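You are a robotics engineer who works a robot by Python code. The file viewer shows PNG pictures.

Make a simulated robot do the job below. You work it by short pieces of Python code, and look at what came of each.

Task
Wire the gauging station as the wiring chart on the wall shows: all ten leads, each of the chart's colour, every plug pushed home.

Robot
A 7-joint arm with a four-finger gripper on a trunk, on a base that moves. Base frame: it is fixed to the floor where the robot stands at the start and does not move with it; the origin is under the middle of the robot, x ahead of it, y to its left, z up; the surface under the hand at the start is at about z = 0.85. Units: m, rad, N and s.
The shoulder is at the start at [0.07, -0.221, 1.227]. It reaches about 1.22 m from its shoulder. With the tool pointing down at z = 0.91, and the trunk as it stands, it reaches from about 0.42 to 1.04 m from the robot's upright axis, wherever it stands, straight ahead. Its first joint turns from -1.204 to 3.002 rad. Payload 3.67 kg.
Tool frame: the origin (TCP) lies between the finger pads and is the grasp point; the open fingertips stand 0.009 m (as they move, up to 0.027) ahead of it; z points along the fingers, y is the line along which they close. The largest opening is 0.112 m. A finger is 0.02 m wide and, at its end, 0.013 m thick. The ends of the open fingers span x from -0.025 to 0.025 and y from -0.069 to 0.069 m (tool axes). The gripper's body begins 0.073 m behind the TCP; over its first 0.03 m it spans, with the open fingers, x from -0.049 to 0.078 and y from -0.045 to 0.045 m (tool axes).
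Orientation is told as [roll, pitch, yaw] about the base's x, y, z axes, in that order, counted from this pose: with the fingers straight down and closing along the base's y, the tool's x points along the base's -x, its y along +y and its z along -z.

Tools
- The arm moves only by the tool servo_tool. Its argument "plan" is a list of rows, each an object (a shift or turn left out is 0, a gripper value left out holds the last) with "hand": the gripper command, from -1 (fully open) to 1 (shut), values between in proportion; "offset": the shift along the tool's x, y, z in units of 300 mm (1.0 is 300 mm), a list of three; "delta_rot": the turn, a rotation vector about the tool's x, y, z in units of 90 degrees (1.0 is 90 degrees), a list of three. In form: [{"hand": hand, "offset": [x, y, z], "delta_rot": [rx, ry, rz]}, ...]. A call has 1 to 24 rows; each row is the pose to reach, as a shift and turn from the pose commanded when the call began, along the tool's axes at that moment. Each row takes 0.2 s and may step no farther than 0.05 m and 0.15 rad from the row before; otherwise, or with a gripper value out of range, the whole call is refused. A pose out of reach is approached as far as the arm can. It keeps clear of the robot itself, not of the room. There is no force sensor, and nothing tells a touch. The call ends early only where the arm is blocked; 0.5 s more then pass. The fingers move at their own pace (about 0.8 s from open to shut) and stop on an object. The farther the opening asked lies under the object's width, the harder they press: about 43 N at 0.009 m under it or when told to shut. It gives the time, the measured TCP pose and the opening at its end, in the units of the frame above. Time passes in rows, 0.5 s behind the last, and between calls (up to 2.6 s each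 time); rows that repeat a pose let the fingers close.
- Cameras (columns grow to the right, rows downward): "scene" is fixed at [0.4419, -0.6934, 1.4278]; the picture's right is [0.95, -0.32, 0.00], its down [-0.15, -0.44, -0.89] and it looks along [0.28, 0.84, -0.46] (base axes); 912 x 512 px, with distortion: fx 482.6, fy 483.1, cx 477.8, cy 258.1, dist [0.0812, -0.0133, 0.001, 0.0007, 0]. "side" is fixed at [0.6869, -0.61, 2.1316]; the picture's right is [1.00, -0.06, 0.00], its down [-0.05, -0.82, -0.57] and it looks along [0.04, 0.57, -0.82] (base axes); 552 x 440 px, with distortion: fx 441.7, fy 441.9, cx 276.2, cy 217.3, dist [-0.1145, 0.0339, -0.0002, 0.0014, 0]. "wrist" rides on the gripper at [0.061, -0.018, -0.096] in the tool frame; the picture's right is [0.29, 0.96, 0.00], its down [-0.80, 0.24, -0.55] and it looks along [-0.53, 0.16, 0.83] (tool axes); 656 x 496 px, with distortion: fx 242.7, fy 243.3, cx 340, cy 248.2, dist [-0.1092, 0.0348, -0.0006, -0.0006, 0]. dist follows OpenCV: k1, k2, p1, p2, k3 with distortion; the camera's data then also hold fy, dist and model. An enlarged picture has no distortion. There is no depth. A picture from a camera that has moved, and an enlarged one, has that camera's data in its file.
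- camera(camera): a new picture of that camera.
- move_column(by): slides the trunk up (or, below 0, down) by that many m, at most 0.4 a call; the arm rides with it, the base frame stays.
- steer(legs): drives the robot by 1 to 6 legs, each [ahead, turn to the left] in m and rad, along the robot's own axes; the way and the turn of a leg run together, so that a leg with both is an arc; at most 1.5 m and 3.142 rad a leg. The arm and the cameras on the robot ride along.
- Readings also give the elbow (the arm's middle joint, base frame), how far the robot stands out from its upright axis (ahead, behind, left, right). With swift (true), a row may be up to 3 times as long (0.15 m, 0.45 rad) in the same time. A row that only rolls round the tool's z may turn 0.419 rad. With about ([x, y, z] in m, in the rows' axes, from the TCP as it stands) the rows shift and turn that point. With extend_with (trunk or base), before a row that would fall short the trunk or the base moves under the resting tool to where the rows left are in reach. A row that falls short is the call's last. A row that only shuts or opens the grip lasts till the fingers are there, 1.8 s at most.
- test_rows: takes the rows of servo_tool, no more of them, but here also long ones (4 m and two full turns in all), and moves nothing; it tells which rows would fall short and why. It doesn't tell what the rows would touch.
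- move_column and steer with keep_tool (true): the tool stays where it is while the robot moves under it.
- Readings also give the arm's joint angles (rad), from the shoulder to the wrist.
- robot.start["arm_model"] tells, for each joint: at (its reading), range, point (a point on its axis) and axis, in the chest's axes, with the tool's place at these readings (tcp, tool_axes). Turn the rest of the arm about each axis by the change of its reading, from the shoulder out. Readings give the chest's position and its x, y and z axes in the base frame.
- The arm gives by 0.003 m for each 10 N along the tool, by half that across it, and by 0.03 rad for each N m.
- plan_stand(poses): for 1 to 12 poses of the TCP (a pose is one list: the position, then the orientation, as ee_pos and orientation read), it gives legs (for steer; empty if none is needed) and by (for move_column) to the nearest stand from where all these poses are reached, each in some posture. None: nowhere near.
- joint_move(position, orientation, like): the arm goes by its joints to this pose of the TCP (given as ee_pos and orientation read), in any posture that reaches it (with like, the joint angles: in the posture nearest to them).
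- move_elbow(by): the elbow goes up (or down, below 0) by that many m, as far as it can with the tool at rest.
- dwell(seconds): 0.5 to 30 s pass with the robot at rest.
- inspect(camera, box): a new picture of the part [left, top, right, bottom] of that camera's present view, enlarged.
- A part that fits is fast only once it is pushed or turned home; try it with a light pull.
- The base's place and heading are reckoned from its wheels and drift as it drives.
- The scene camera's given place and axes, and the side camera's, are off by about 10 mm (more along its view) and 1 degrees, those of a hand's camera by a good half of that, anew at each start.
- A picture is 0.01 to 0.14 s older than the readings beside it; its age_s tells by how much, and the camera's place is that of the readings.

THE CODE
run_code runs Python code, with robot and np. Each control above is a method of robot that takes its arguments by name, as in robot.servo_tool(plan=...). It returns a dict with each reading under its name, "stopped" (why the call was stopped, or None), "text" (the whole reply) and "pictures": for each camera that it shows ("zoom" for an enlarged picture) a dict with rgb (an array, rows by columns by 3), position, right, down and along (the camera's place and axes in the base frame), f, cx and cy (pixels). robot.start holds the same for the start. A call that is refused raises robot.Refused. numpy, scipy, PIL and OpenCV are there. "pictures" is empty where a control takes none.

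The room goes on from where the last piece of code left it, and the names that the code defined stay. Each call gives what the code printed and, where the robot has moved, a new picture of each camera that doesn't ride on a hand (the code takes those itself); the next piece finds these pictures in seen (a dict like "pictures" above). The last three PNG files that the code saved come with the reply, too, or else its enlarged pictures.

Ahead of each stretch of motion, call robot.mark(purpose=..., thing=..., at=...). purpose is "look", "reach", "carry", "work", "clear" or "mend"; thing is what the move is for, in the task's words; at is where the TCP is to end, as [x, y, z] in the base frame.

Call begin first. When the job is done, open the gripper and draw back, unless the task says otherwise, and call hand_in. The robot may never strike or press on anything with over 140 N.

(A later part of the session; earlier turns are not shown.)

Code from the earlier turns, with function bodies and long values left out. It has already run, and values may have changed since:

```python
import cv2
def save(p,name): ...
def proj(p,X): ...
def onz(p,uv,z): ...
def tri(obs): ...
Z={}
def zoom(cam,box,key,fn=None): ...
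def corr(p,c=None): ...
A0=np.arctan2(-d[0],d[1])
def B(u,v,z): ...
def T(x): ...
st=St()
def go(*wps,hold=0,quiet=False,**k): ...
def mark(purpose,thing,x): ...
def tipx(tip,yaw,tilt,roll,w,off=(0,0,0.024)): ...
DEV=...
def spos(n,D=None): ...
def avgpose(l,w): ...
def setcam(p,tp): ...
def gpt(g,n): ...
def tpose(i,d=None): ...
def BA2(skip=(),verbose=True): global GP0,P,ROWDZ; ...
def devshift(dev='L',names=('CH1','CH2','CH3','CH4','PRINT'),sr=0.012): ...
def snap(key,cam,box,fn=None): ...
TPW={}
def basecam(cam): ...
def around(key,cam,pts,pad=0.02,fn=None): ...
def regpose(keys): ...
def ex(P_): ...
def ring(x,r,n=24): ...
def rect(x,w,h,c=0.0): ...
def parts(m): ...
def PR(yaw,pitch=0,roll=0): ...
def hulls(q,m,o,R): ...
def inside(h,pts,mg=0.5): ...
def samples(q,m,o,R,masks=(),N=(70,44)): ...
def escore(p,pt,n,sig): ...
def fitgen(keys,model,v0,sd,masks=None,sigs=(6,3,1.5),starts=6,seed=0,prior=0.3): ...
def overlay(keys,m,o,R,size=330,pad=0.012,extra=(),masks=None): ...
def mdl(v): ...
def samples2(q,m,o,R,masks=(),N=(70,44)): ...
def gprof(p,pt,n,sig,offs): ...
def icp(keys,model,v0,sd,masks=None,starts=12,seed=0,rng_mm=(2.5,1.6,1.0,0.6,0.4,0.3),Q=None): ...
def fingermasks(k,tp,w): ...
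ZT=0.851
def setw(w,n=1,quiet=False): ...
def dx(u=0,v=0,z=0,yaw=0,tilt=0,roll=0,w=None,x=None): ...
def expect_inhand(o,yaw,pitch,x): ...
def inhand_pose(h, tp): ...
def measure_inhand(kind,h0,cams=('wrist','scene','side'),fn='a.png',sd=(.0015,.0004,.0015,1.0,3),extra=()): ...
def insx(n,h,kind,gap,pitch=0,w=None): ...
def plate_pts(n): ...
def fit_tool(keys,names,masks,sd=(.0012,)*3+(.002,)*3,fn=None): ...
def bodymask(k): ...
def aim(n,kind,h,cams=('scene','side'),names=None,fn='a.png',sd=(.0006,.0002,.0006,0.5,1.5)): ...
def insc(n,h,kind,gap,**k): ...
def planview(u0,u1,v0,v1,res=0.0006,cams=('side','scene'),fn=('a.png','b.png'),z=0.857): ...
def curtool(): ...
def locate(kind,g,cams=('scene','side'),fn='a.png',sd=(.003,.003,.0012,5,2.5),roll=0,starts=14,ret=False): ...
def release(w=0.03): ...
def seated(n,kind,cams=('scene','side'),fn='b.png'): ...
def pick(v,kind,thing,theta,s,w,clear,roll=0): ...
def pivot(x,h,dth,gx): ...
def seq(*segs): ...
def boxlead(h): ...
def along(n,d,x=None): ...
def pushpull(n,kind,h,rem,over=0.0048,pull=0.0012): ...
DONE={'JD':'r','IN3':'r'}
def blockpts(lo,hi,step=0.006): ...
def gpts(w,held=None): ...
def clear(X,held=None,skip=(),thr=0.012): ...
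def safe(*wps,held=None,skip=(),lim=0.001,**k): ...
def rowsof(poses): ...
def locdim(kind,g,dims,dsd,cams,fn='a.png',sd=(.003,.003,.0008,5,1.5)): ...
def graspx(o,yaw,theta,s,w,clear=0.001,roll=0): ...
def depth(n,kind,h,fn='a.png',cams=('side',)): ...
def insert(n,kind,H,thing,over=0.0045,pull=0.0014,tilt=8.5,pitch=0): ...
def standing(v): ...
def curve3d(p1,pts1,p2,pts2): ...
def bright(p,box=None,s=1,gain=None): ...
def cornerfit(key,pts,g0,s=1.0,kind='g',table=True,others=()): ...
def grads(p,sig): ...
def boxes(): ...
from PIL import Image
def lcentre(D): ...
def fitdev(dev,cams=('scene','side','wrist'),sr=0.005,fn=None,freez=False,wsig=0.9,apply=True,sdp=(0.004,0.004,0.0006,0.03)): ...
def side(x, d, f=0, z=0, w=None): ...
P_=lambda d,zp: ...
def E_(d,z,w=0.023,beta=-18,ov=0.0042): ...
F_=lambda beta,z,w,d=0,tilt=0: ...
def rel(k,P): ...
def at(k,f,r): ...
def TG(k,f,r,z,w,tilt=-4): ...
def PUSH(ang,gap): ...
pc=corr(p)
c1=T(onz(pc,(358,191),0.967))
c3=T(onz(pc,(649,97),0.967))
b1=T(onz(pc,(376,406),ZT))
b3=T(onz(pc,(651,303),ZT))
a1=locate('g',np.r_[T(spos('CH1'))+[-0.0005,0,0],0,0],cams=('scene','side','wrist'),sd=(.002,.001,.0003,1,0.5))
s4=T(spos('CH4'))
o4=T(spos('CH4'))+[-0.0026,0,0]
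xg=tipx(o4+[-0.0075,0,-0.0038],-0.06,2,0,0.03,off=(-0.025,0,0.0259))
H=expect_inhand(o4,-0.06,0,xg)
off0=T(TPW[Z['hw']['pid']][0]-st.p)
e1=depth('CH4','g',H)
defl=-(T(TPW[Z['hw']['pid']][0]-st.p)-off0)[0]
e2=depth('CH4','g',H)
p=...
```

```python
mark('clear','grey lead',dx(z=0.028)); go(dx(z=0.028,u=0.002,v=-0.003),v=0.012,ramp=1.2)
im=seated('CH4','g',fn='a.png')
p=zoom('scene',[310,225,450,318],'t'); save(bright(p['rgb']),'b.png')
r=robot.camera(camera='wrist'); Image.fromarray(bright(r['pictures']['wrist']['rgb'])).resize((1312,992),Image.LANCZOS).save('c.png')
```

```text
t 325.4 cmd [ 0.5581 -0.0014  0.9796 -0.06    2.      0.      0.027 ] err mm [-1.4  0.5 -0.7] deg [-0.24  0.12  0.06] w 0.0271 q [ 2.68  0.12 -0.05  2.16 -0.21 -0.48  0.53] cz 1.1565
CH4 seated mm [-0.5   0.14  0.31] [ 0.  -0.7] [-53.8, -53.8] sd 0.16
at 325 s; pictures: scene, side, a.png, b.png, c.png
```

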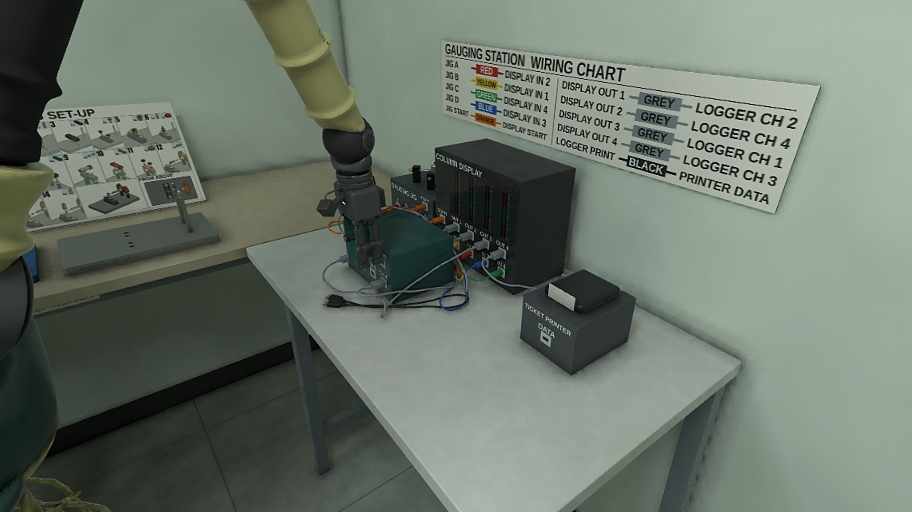

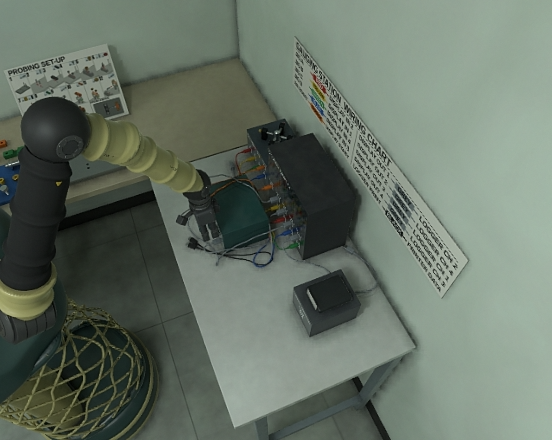

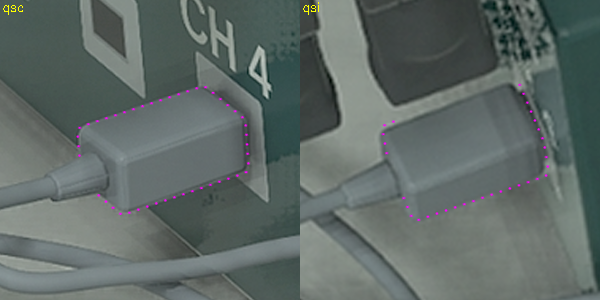

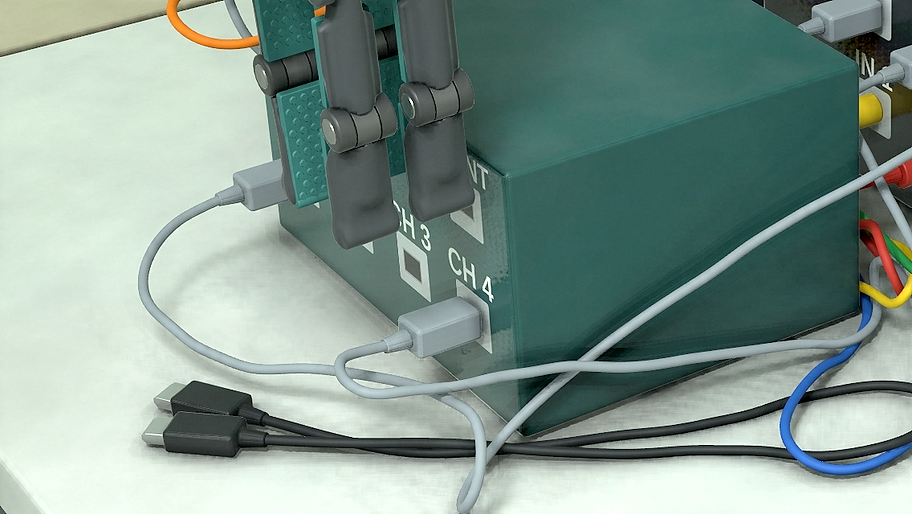

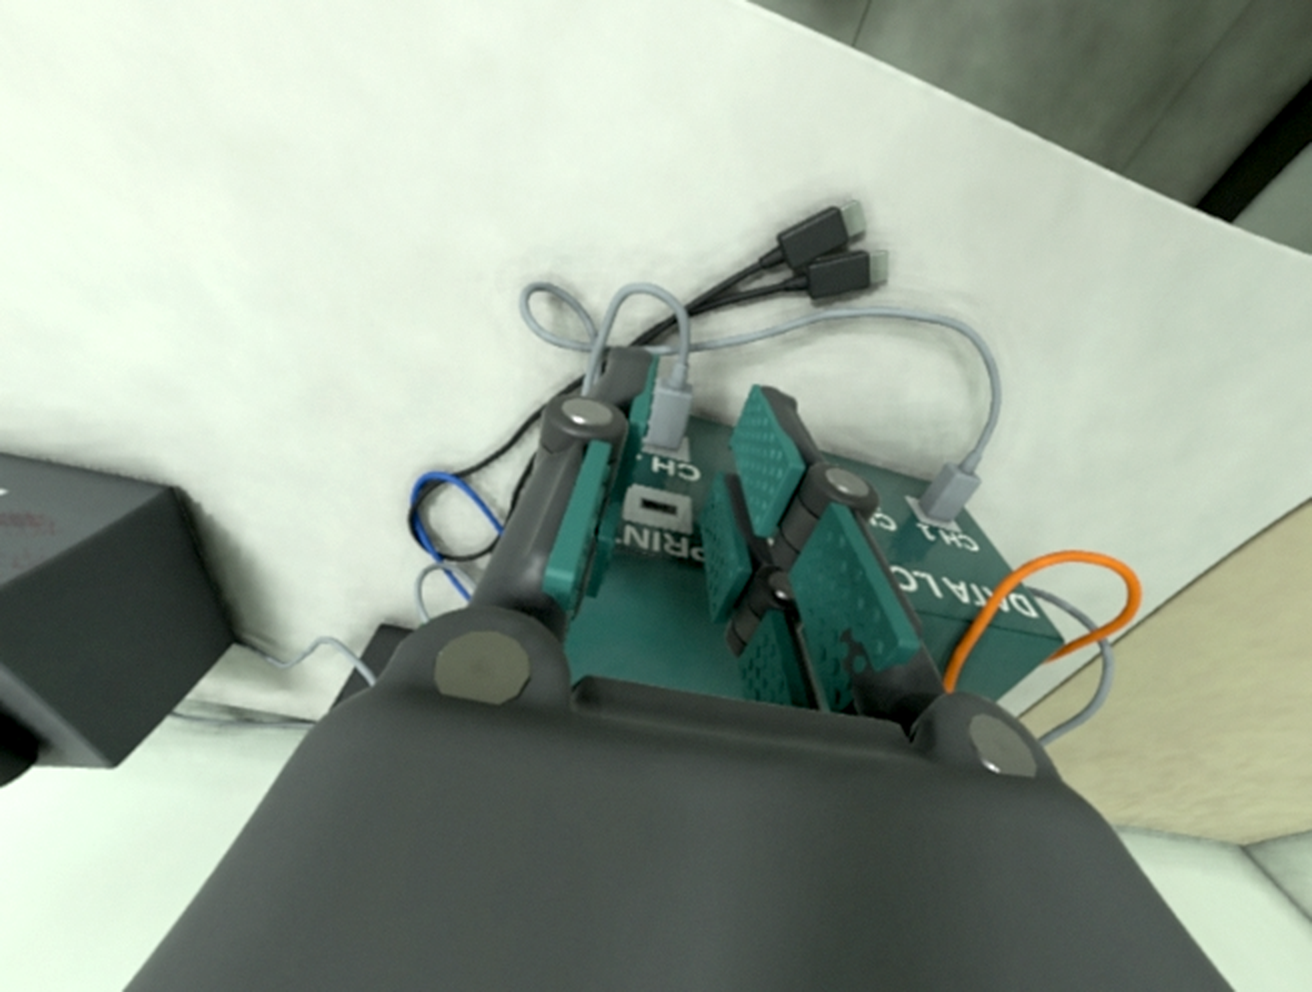

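```python
DEV['L']['o']=B(0.592,0.0014,0.8929); DEV['L']['yaw']=np.radians(-0.05)+A0
k2,i2=locate('k',[0.4872,0.0511,0.856,133,0],cams=('wrist','scene','side'),sd=(.002,.002,.0005,4,1),ret=True,fn=None,starts=20)
k1,i1=locate('k',[0.5015,0.069,0.856,121,0],cams=('wrist','scene','side'),sd=(.003,.003,.0005,4,1),ret=True,fn=None,starts=20)
save(bright(np.vstack([i2,i1])),'a.png')
print(rel(k2,[at(k1,0.0093,-0.006),at(k1,0,-0.006),at(k1,0,-0.0077),at(k1,-0.027,-0.0077),at(k1,0.0093,0.006)]))
hov=TG(k2,0.021,-0.002,0.012,0.017); print(hov)
mark('reach','black lead',hov)
safe(np.r_[0.49,0.055,0.955,-35,-2,0,0.017],dx(z=0.02,x=hov),hov)
k2,i2=locate('k',k2,cams=('wrist','scene','side'),sd=(.001,.001,.0004,2,0.7),ret=True,fn='b.png'); print(st.off,st.last['width'],T(st.last['elbow']))
D=fitdev('L',sr=0.005)
r=robot.camera(camera='wrist'); Image.fromarray(bright(r['pictures']['wrist']['rgb'])).resize((1312,992),Image.LANCZOS).save('c.png')
```

```text
plug [  0.4876   0.0507   0.856  134.2467  -0.3431] [-126.8, -126.8, -126.1, -126.0, -125.5] sd [0.07 0.11 0.14] [0.3 0.3]
plug [  0.5006   0.07     0.8557 120.1194   0.2714] [-115.5, -115.0, -114.6, -114.5, -114.4] sd [0.08 0.14 0.15] [0.3 0.5]
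[[ 15.2  19.3]
 [  6.2  17. ]
 [  6.6  15.4]
 [-19.6   8.8]
 [ 12.3  30.9]]
[  0.4553   0.0809   0.8906 -45.7533  -4.       0.       0.017 ]
clear {'fing/L': (8.9, 0)} | every row is in reach
t 327.7 cmd [  0.4553   0.0809   0.8906 -45.7533  -4.       0.       0.017 ] err mm [-1.1  0.6  0. ] deg [ 0.02 -0.18  0.06] w 0.0183 q [ 2.54 -0.06  0.07  2.27  0.28 -0.3   1.06] cz 1.1565
plug [  0.4874   0.0502   0.8564 134.1304  -0.5013] [-119.7, -119.7, -119.6, -119.2, -119.2] sd [0.09 0.12 0.12] [0.3 0.3]
[-0.0007  0.0001  0.    ] 0.0183 [ 0.3217 -0.0091  1.5652]
L [('scene', 'CH4'), ('scene', 'CH3'), ('scene', 'CH2'), ('scene', 'PRINT')]
 o [0.5924 0.0017 0.8929] yaw 0.02 shift mm [0.39 0.31 0.01] sd [0.5  0.94 0.57] 0.19 deg wrist off [0. 0. 0.] rms 0.13
 logger from start mm [-41.6   3.4]
at 328 s; pictures: scene, side, a.png, b.png, c.png
```

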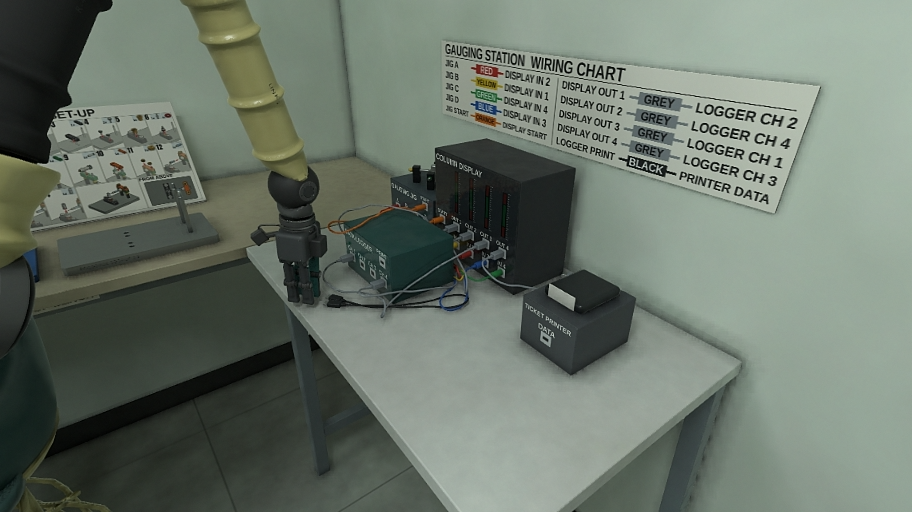

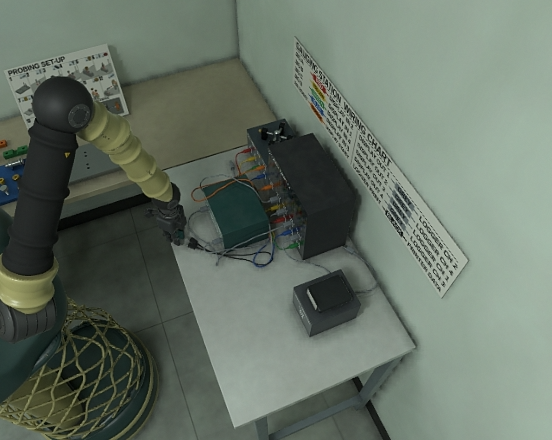

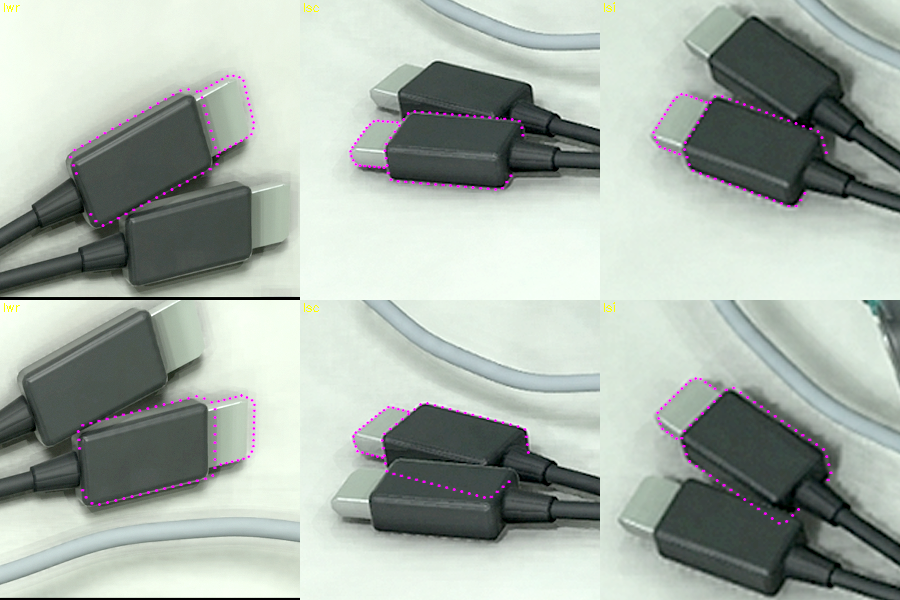

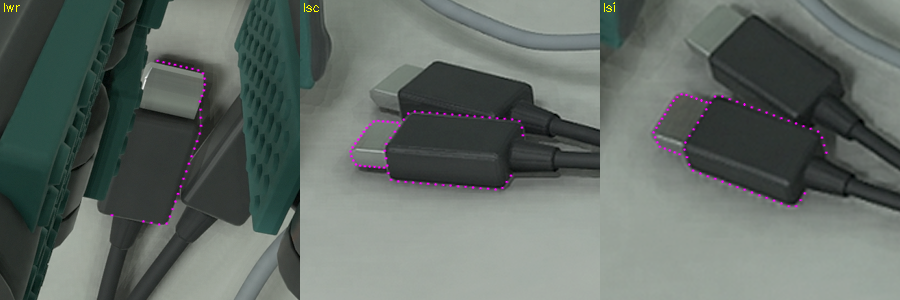

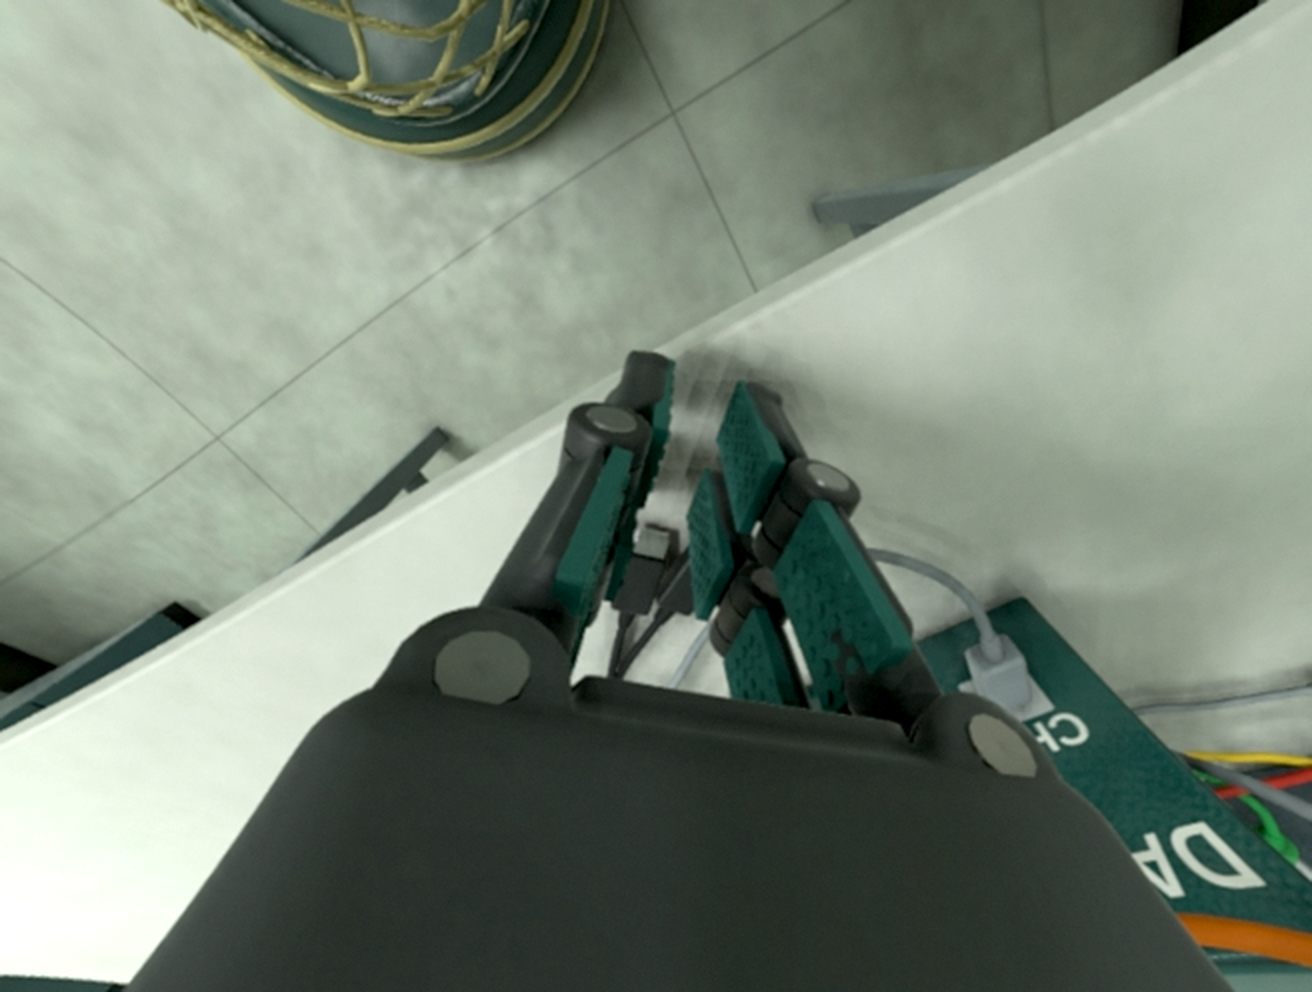

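```python
def oc(x): x=x.copy(); x[:3]-=st.off; return x
xg=oc(TG(k2,0.0015,-0.0018,0.0018,0.017))
mark('reach','black lead',xg); go(oc(TG(k2,0.017,-0.002,0.0018,0.017)),xg,v=0.008,blend=0.004,ramp=1.3); setw(0.004,quiet=True); print(st.last['width'])
p=zoom('scene',[305,275,375,320],'t'); save(bright(p['rgb']),'b.png')
p=snap('t','wrist',[270,215,400,350]); save(bright(p['rgb']),'c.png')
```

```text
t 329.2 cmd [  0.4696   0.0665   0.8803 -45.8696  -4.       0.       0.017 ] err mm [-2.   2.2  0.7] deg [ 0.13 -0.18  0.06] w 0.0183 q [ 2.52 -0.03  0.04  2.25  0.26 -0.29  1.04] cz 1.1565
0.0125
at 330 s; pictures: scene, side, b.png, c.png
```

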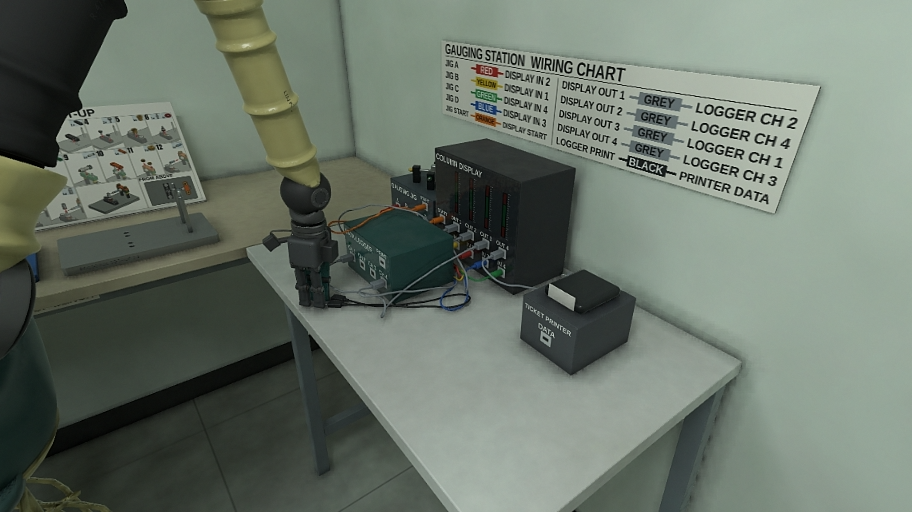

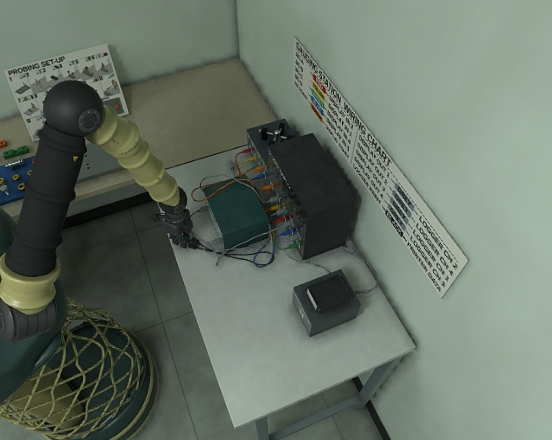

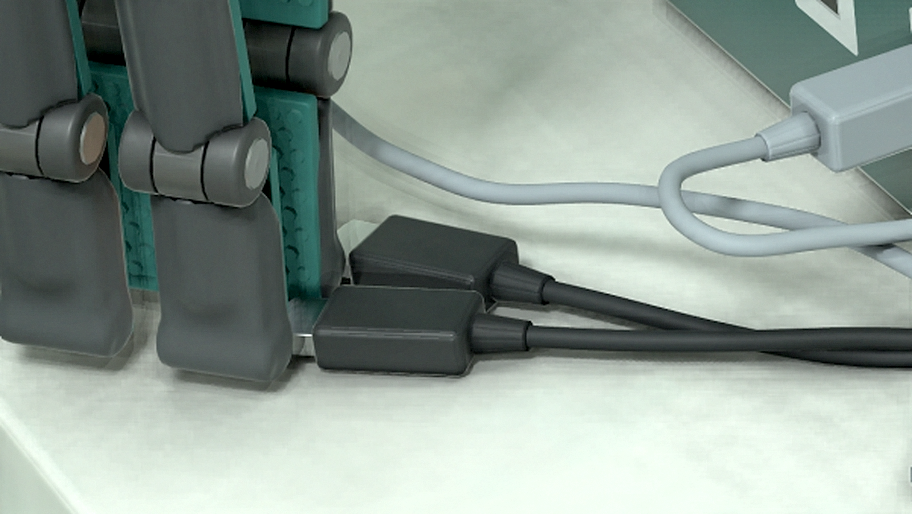

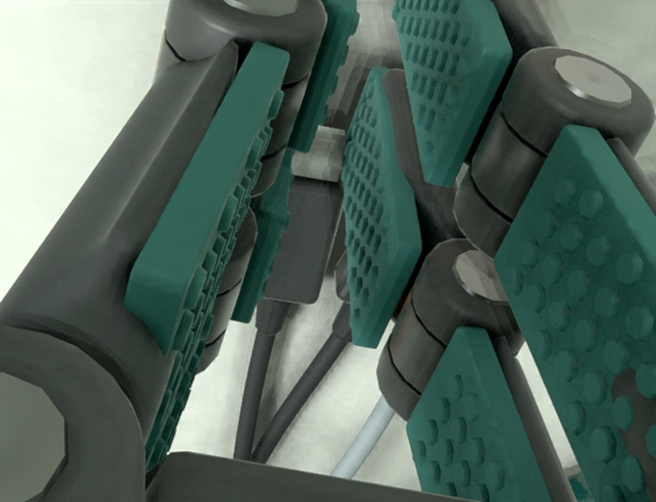

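```python
w=st.x[6]
KP=lambda u,v_,yw_,z: oc(TG(np.r_[u,v_,0,yw_],0.003,0,0.0018+z,w))
wps=[KP(0.481,0.043,136,0.008),KP(0.464,0.01,147,0.012),KP(0.449,-0.06,168,0.012),KP(0.448,-0.14,188,0.012),KP(0.472,-0.225,208,0.012),KP(0.525,-0.29,228,0.012),KP(0.56,-0.315,238,0.007),KP(0.563,-0.317,239,0.0006)]
mark('carry','black lead',wps[-1]); safe(*wps,v=0.035,blend=0.03); print(T(st.last['elbow']),st.last['width'])
p=zoom('scene',[300,240,560,425],'t'); save(bright(p['rgb']),'b.png')
p=zoom('side',[170,205,330,340],'t'); save(cv2.resize(bright(p['rgb']),None,fx=2,fy=2,interpolation=cv2.INTER_CUBIC),'a.png')
r=robot.camera(camera='wrist'); Image.fromarray(bright(r['pictures']['wrist']['rgb'])).resize((1312,992),Image.LANCZOS).save('c.png')
```

```text
clear {} | every row is in reach
t 333.3 cmd [ 0.5503 -0.3395  0.8809 59.     -4.      0.      0.004 ] err mm [0.9 0.4 0.2] deg [-0.01 -0.13  0.17] w 0.0125 q [ 2.79  0.66 -0.51  2.15 -0.92 -0.53 -0.49] cz 1.1564
[ 0.335  -0.4096  1.5227] 0.0125
at 333 s; pictures: scene, side, b.png, a.png, c.png
```

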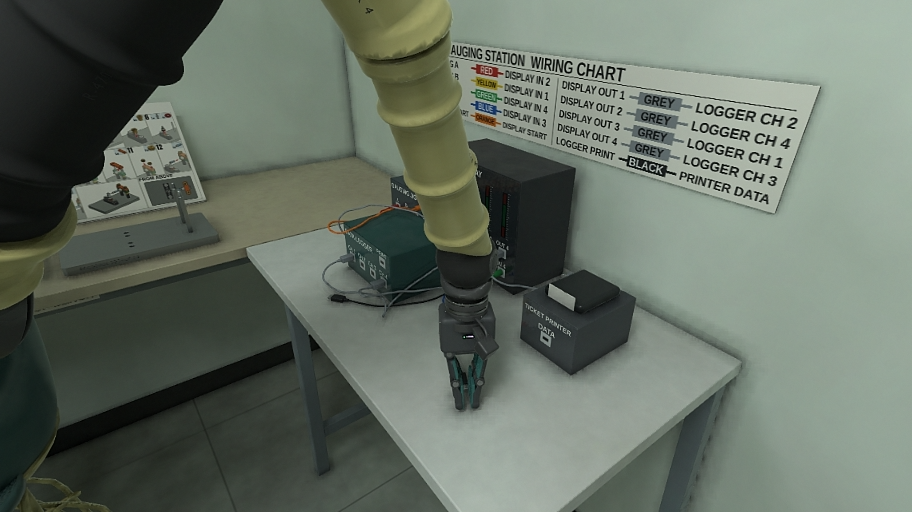

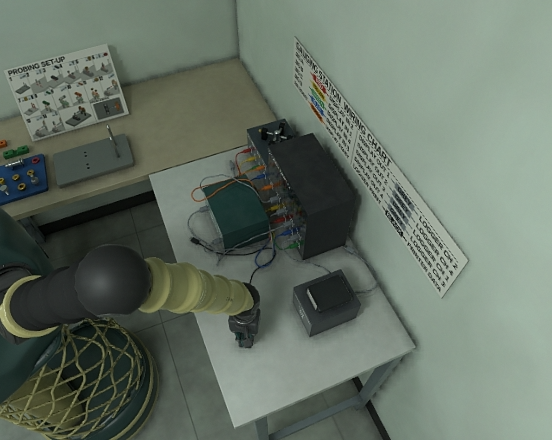

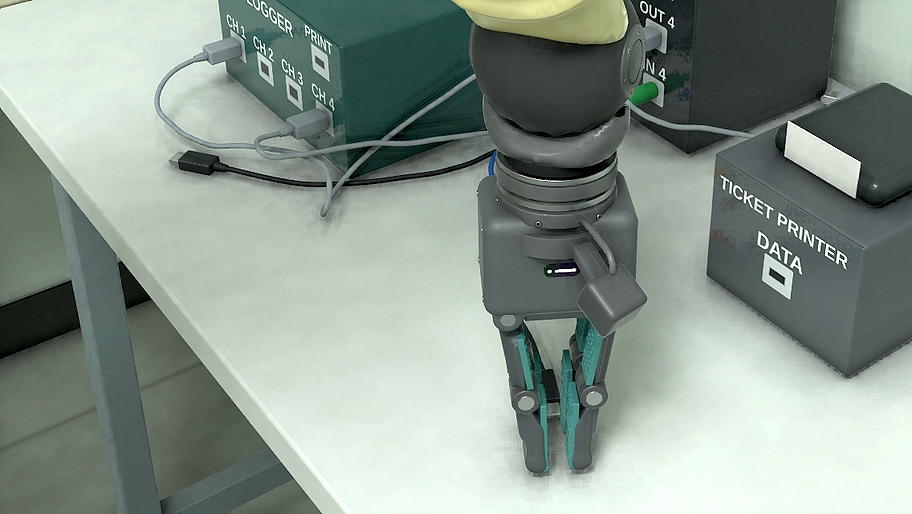

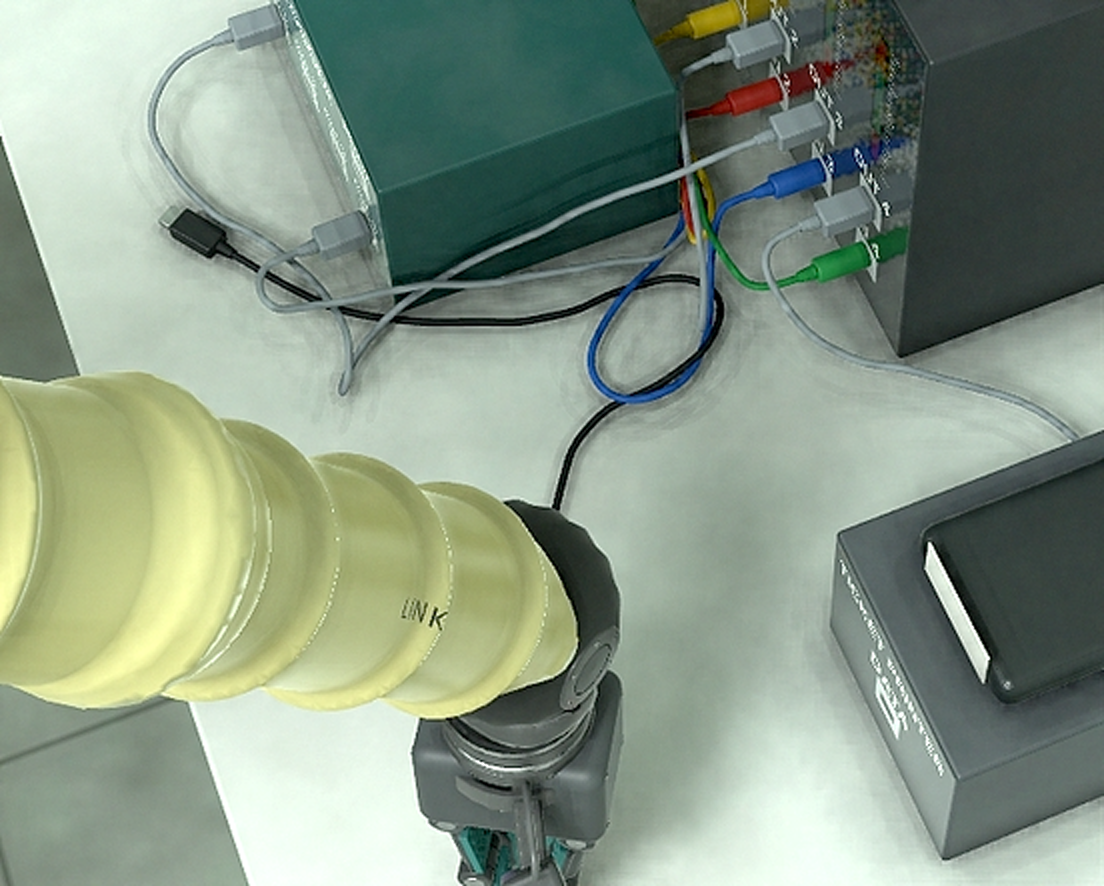

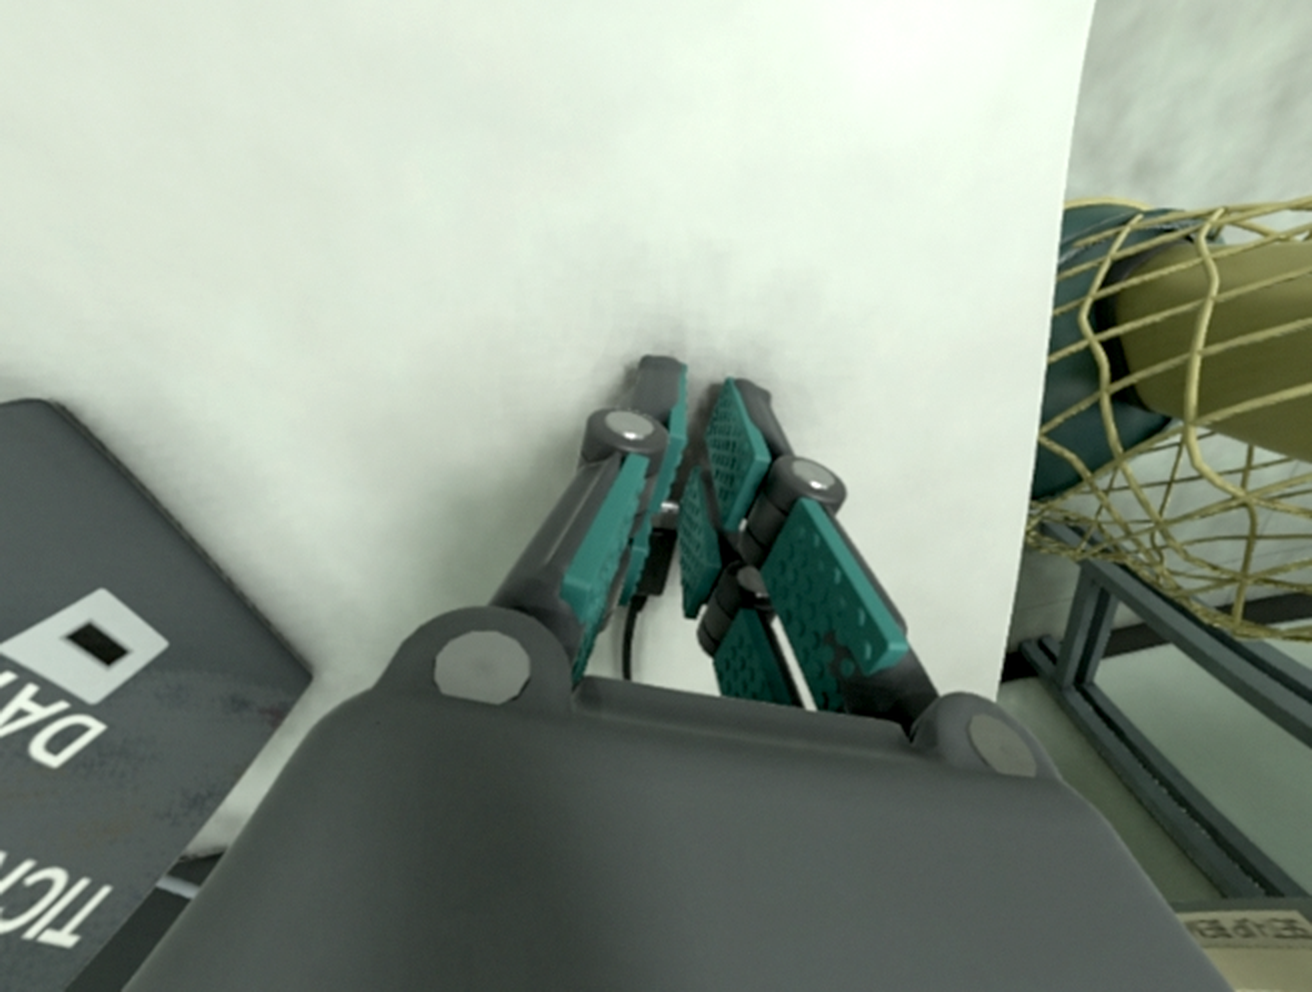

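```python
off_save=st.off.copy()
D=fitdev('P',sr=0.009,sdp=(0.005,0.005,0.002,0.001)); D=fitdev('P',sr=0.004,sdp=(0.005,0.005,0.002,0.001),fn='c.png')
p1=zoom('scene',[505,280,645,380],'o1'); save(bright(p1['rgb']),'a.png')
p2=zoom('side',[285,262,370,340],'o2'); save(cv2.resize(bright(p2['rgb']),None,fx=2,fy=2,interpolation=cv2.INTER_CUBIC),'b.png')
```

```text
P [('scene', 'DATA'), ('side', 'DATA'), ('wrist', 'DATA')]
 o [ 0.729  -0.3378  0.8896] yaw 0.00 shift mm [ 1.5   1.78 -1.4 ] sd [0.53 0.46 0.6 ] 0.06 deg wrist off [-1.   1.8 -0.8] rms 2.11
P [('scene', 'DATA'), ('side', 'DATA'), ('wrist', 'DATA')]
 o [ 0.7292 -0.3377  0.8895] yaw 0.00 shift mm [ 0.11  0.09 -0.15] sd [0.53 0.46 0.6 ] 0.06 deg wrist off [-1.   1.9 -0.8] rms 2.08
at 333 s; pictures: c.png, a.png, b.png
```

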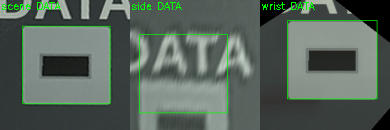

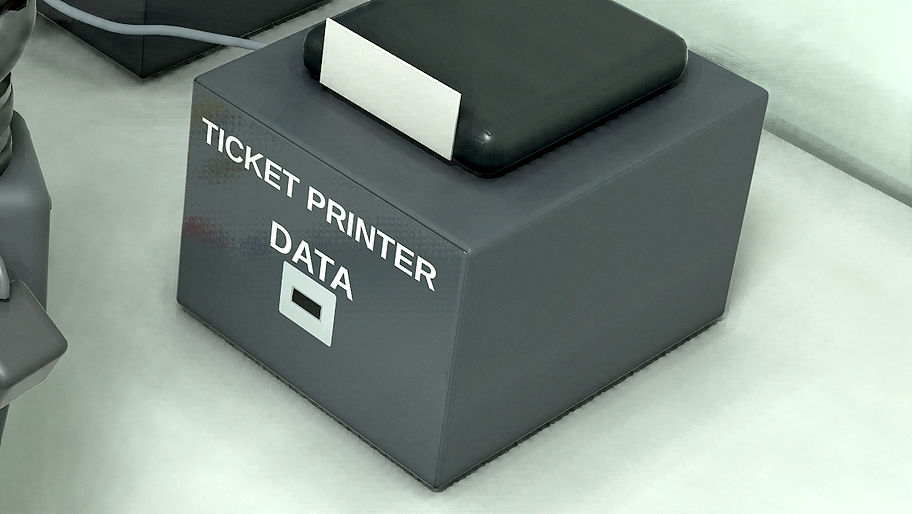

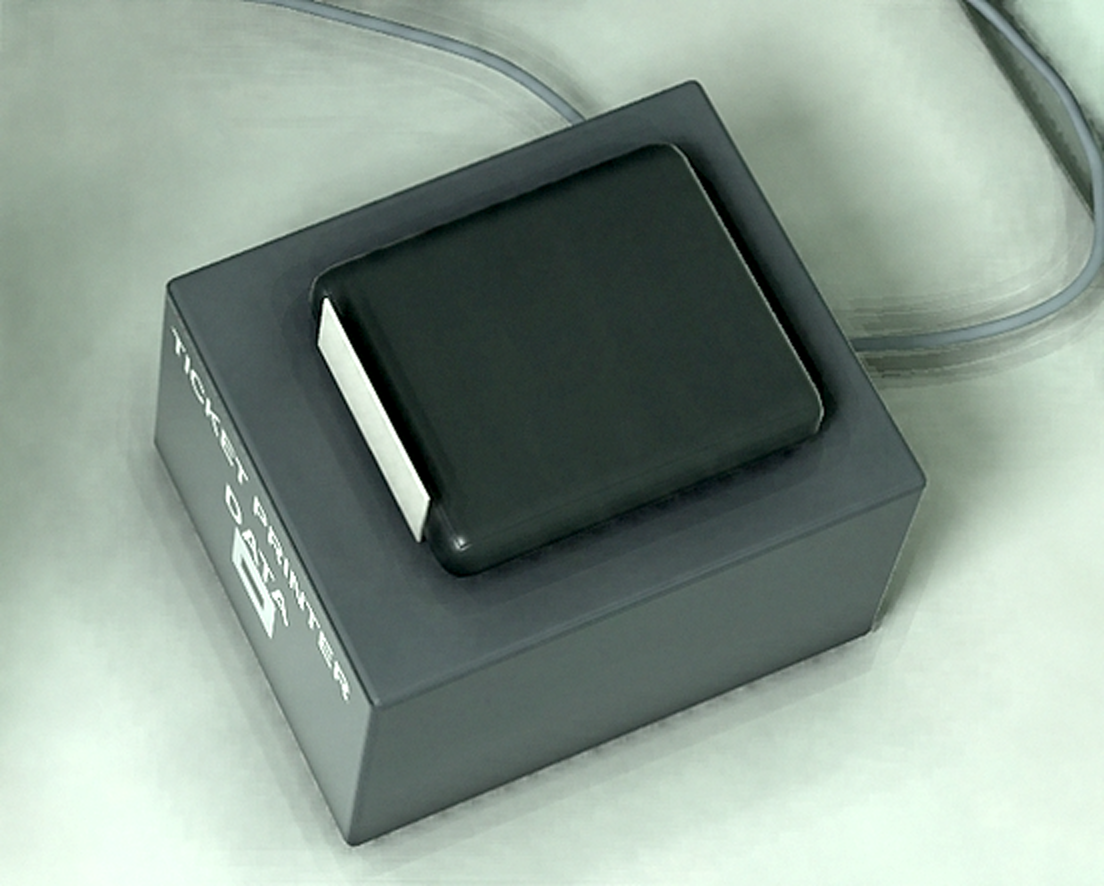

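```python
q1,q2=corr(p1),corr(p2)
def ang(a,b): return np.degrees(np.arctan2(b[1]-a[1],b[0]-a[0]))
FLb,FRb,BRb=[T(onz(q1,uv,ZT)) for uv in ((177,303),(437,491),(724,317))]; print('scene bottom',FLb,FRb,BRb,ang(FRb,FLb)-90,ang(FRb,BRb))
FLb,FRb,BRb=[T(onz(q2,np.array(uv)/2,ZT)) for uv in ((154,443),(352,849),(873,630))]; print('side bottom',FLb,FRb,BRb,ang(FRb,FLb)-90,ang(FRb,BRb))
tops=[T(tri([(q1,a),(q2,np.array(b)/2)])[0]) for a,b in (((194,78),(166,283)),((470,253),(373,706)),((769,91),(927,484)))]; print(np.array(tops))
zt=np.mean([t[2] for t in tops]); FL,FR,BR,BL=[T(onz(q2,np.array(uv)/2,zt)) for uv in ((166,283),(373,706),(927,484),(696,79))]; print(ang(FR,FL)-90,ang(FR,BR),ang(FL,BL),ang(BR,BL)-90)
DEV['P']['o'][2]=0.892
D=fitdev('P',cams=('scene','wrist'),sr=0.005,sdp=(0.005,0.005,0.002,0.001),fn='c.png')
```

```text
scene bottom [ 0.7294 -0.2757  0.851 ] [ 0.7288 -0.4041  0.851 ] [ 0.8866 -0.4057  0.851 ] -0.2936847273456493 -0.5790745495105447
side bottom [ 0.7265 -0.2774  0.851 ] [ 0.7265 -0.4052  0.851 ] [ 0.8854 -0.406   0.851 ] -0.028425198102269178 -0.2679243980734023
[[ 0.7259 -0.2785  0.9529]
 [ 0.725  -0.4055  0.9525]
 [ 0.8822 -0.4076  0.9534]]
-0.47066387209261507 -0.8868363722350435 -0.3860245913384631 -0.6100794658516122
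P [('scene', 'DATA'), ('wrist', 'DATA')]
 o [ 0.7265 -0.3405  0.8921] yaw 0.00 shift mm [-2.61 -2.78  0.06] sd [1.22 0.98 1.14] 0.06 deg wrist off [-0.1  0.2 -0.1] rms 0.04
at 333 s; pictures: c.png
```

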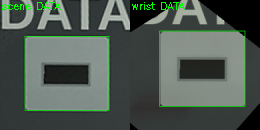

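```python
DEV['P']['yaw']=np.radians(-0.4)+A0
k1=locate('k',[0.497,0.062,0.856,122,0],cams=('scene','side'),sd=(.004,.004,.0005,5,1),starts=24,fn='c.png'); st.off=off_save
p1=zoom('scene',[312,250,432,325],'o1'); save(bright(p1['rgb']),'a.png')
p2=zoom('side',[178,200,253,270],'o2'); save(cv2.resize(bright(p2['rgb']),None,fx=2,fy=2,interpolation=cv2.INTER_CUBIC),'b.png')
```

```text
plug [  0.4984   0.0689   0.8562 132.4757  -0.2071] [-46.8, -41.6, -40.9, -40.4, -39.9] sd [0.19 0.32 0.26] [0.7 0.6]
at 333 s; pictures: c.png, a.png, b.png
```

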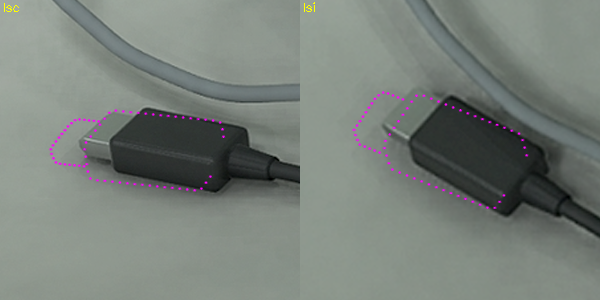

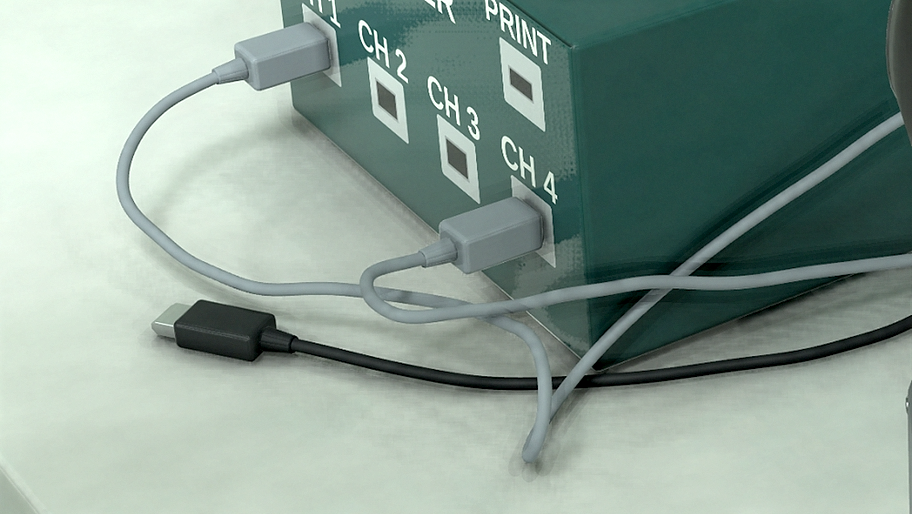

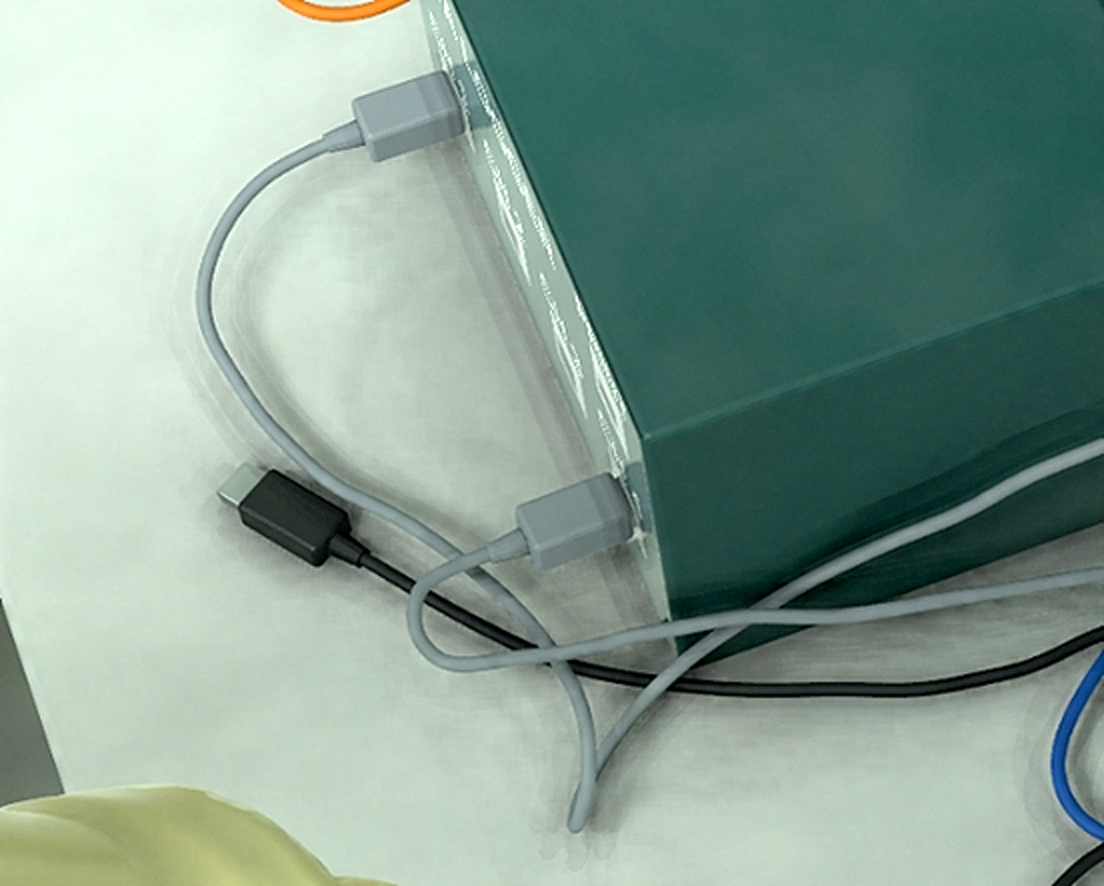

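```python
k1=locate('k',[0.5035,0.0625,0.856,126,0],cams=('scene','side'),sd=(.002,.002,.0005,4,1),starts=24,fn='c.png'); st.off=off_save
q1,q2=corr(p1),corr(p2)
def epi(a,curve,zlo=0.852,zhi=0.91):
    curve=np.array(curve,float)/2; s=np.r_[0,np.cumsum(np.linalg.norm(np.diff(curve,axis=0),axis=1))]; t=np.linspace(0,s[-1],400); C=np.c_[np.interp(t,s,curve[:,0]),np.interp(t,s,curve[:,1])]
    zs=np.linspace(zlo,zhi,120); X=np.array([onz(q1,a,z) for z in zs]); uv=proj(q2,X); d=np.linalg.norm(uv[:,None]-C[None],axis=2).min(1); j=d.argmin(); return T(X[j]),d[j]
g3=[(325,143),(270,172),(225,225),(204,290),(215,355),(255,415),(310,468),(350,495),(410,525),(470,570),(540,640),(580,710)]
for a in [(123,185),(135,220),(165,250),(215,276),(265,290),(320,289),(400,296),(470,308),(525,335)]:
    X,d=epi(a,g3); print('g3',np.round(X,4),round(d,1),rel(k1,X))
g2=[(490,552),(445,572),(418,600),(416,635),(440,660),(480,665),(560,652),(680,628)]
for a in [(400,265),(372,276),(367,295),(385,311),(420,318),(480,311)]:
    X,d=epi(a,g2,0.87,0.9); print('g2',np.round(X,4),round(d,1),rel(k1,X))
```

```text
plug [  0.5043   0.0668   0.8563 123.7599  -0.4773] [-105.6, -105.6, -105.5, -104.9, -104.8] sd [0.1  0.19 0.17] [0.3 0.4]
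g3 [0.5174 0.1424 0.8656] 0.1 [55.6 53. ]
g3 [0.5069 0.1063 0.8734] 0.2 [31.4 24.1]
g3 [0.5094 0.0906 0.8691] 0.4 [17.  17.5]
g3 [0.5165 0.0699 0.8671] 0.4 [-4.1 11.9]
g3 [0.525  0.0524 0.8676] 0.4 [-23.5   9.2]
g3 [0.5354 0.0347 0.873 ] 0.3 [-44.   8.]
g3 [0.5482 0.0056 0.8803] 0.3 [-75.2   2.5]
g3 [ 0.5564 -0.0243  0.8881] 0.5 [-104.6   -7.3]
g3 [ 0.5601 -0.0511  0.891 ] 0.4 [-129.   -19.1]
g2 [ 0.5459 -0.0017  0.8957] 0.1 [-80.   -3.4]
g2 [ 0.5336 -0.0088  0.9   ] 0.4 [-79.1 -17.6]
g2 [ 0.5303 -0.0114  0.896 ] 0.1 [-79.4 -21.8]
g2 [0.5465 0.0139 0.8713] 0.2 [-67.4   5.8]
g2 [ 0.5375 -0.0304  0.895 ] 0.2 [-99.2 -26.4]
g2 [ 0.5549 -0.0338  0.8924] 0.1 [-111.7  -13.8]
at 333 s; pictures: c.png
```

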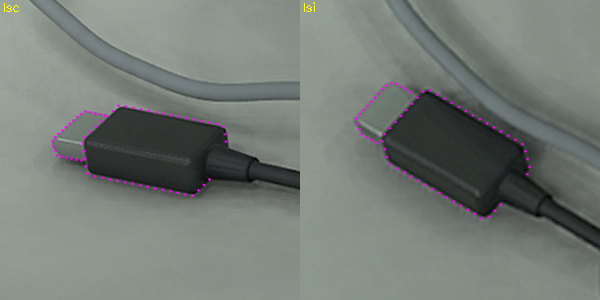

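```python
gk=graspx(k1,k1[3],1,0.007,0.0225,0.001); start=side(gk,-0.011,f=0.0705); hov=dx(z=0.03,x=start); print(gk,start)
mark('clear','black lead',dx(z=0.03)); release(0.0225)
mark('reach','black lead',hov)
safe(side(st.x,0,f=-0.008,z=0.03),np.r_[0.48,-0.15,0.955,85,-1,0,0.0225],np.r_[0.47,0.06,0.945,120,1,0,0.0225],hov,blend=0.04)
k1b=locate('k',k1,cams=('wrist','scene','side'),sd=(.001,.001,.0004,2,0.7),fn='a.png'); print(st.off,st.last['width'],T(st.last['elbow']))
p=zoom('scene',[300,240,560,425],'t'); save(bright(p['rgb']),'b.png')
r=robot.camera(camera='wrist'); Image.fromarray(bright(r['pictures']['wrist']['rgb'])).resize((1312,992),Image.LANCZOS).save('c.png')
```

```text
[  0.5223   0.0398   0.8792 123.7599   1.       0.       0.0225] [  0.474    0.0923   0.8792 123.7599   1.       0.       0.0225]
clear {} | every row is in reach
t 337.3 cmd [  0.474    0.0923   0.9092 123.7599   1.       0.       0.0225] err mm [-2.   1.7 -0.5] deg [-0.3  -0.14  0.06] w 0.0219 q [ 2.49  0.3   0.33  2.23 -0.93 -0.53 -0.76] cz 1.156
plug [  0.5048   0.0672   0.856  122.2768  -0.8134] [-134.3, -133.4, -133.2, -133.1, -133.0] sd [0.08 0.11 0.12] [0.3 0.4]
[-0.0014  0.0004 -0.0007] 0.0219 [ 0.4018 -0.1698  1.5302]
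at 337 s; pictures: scene, side, a.png, b.png, c.png
```

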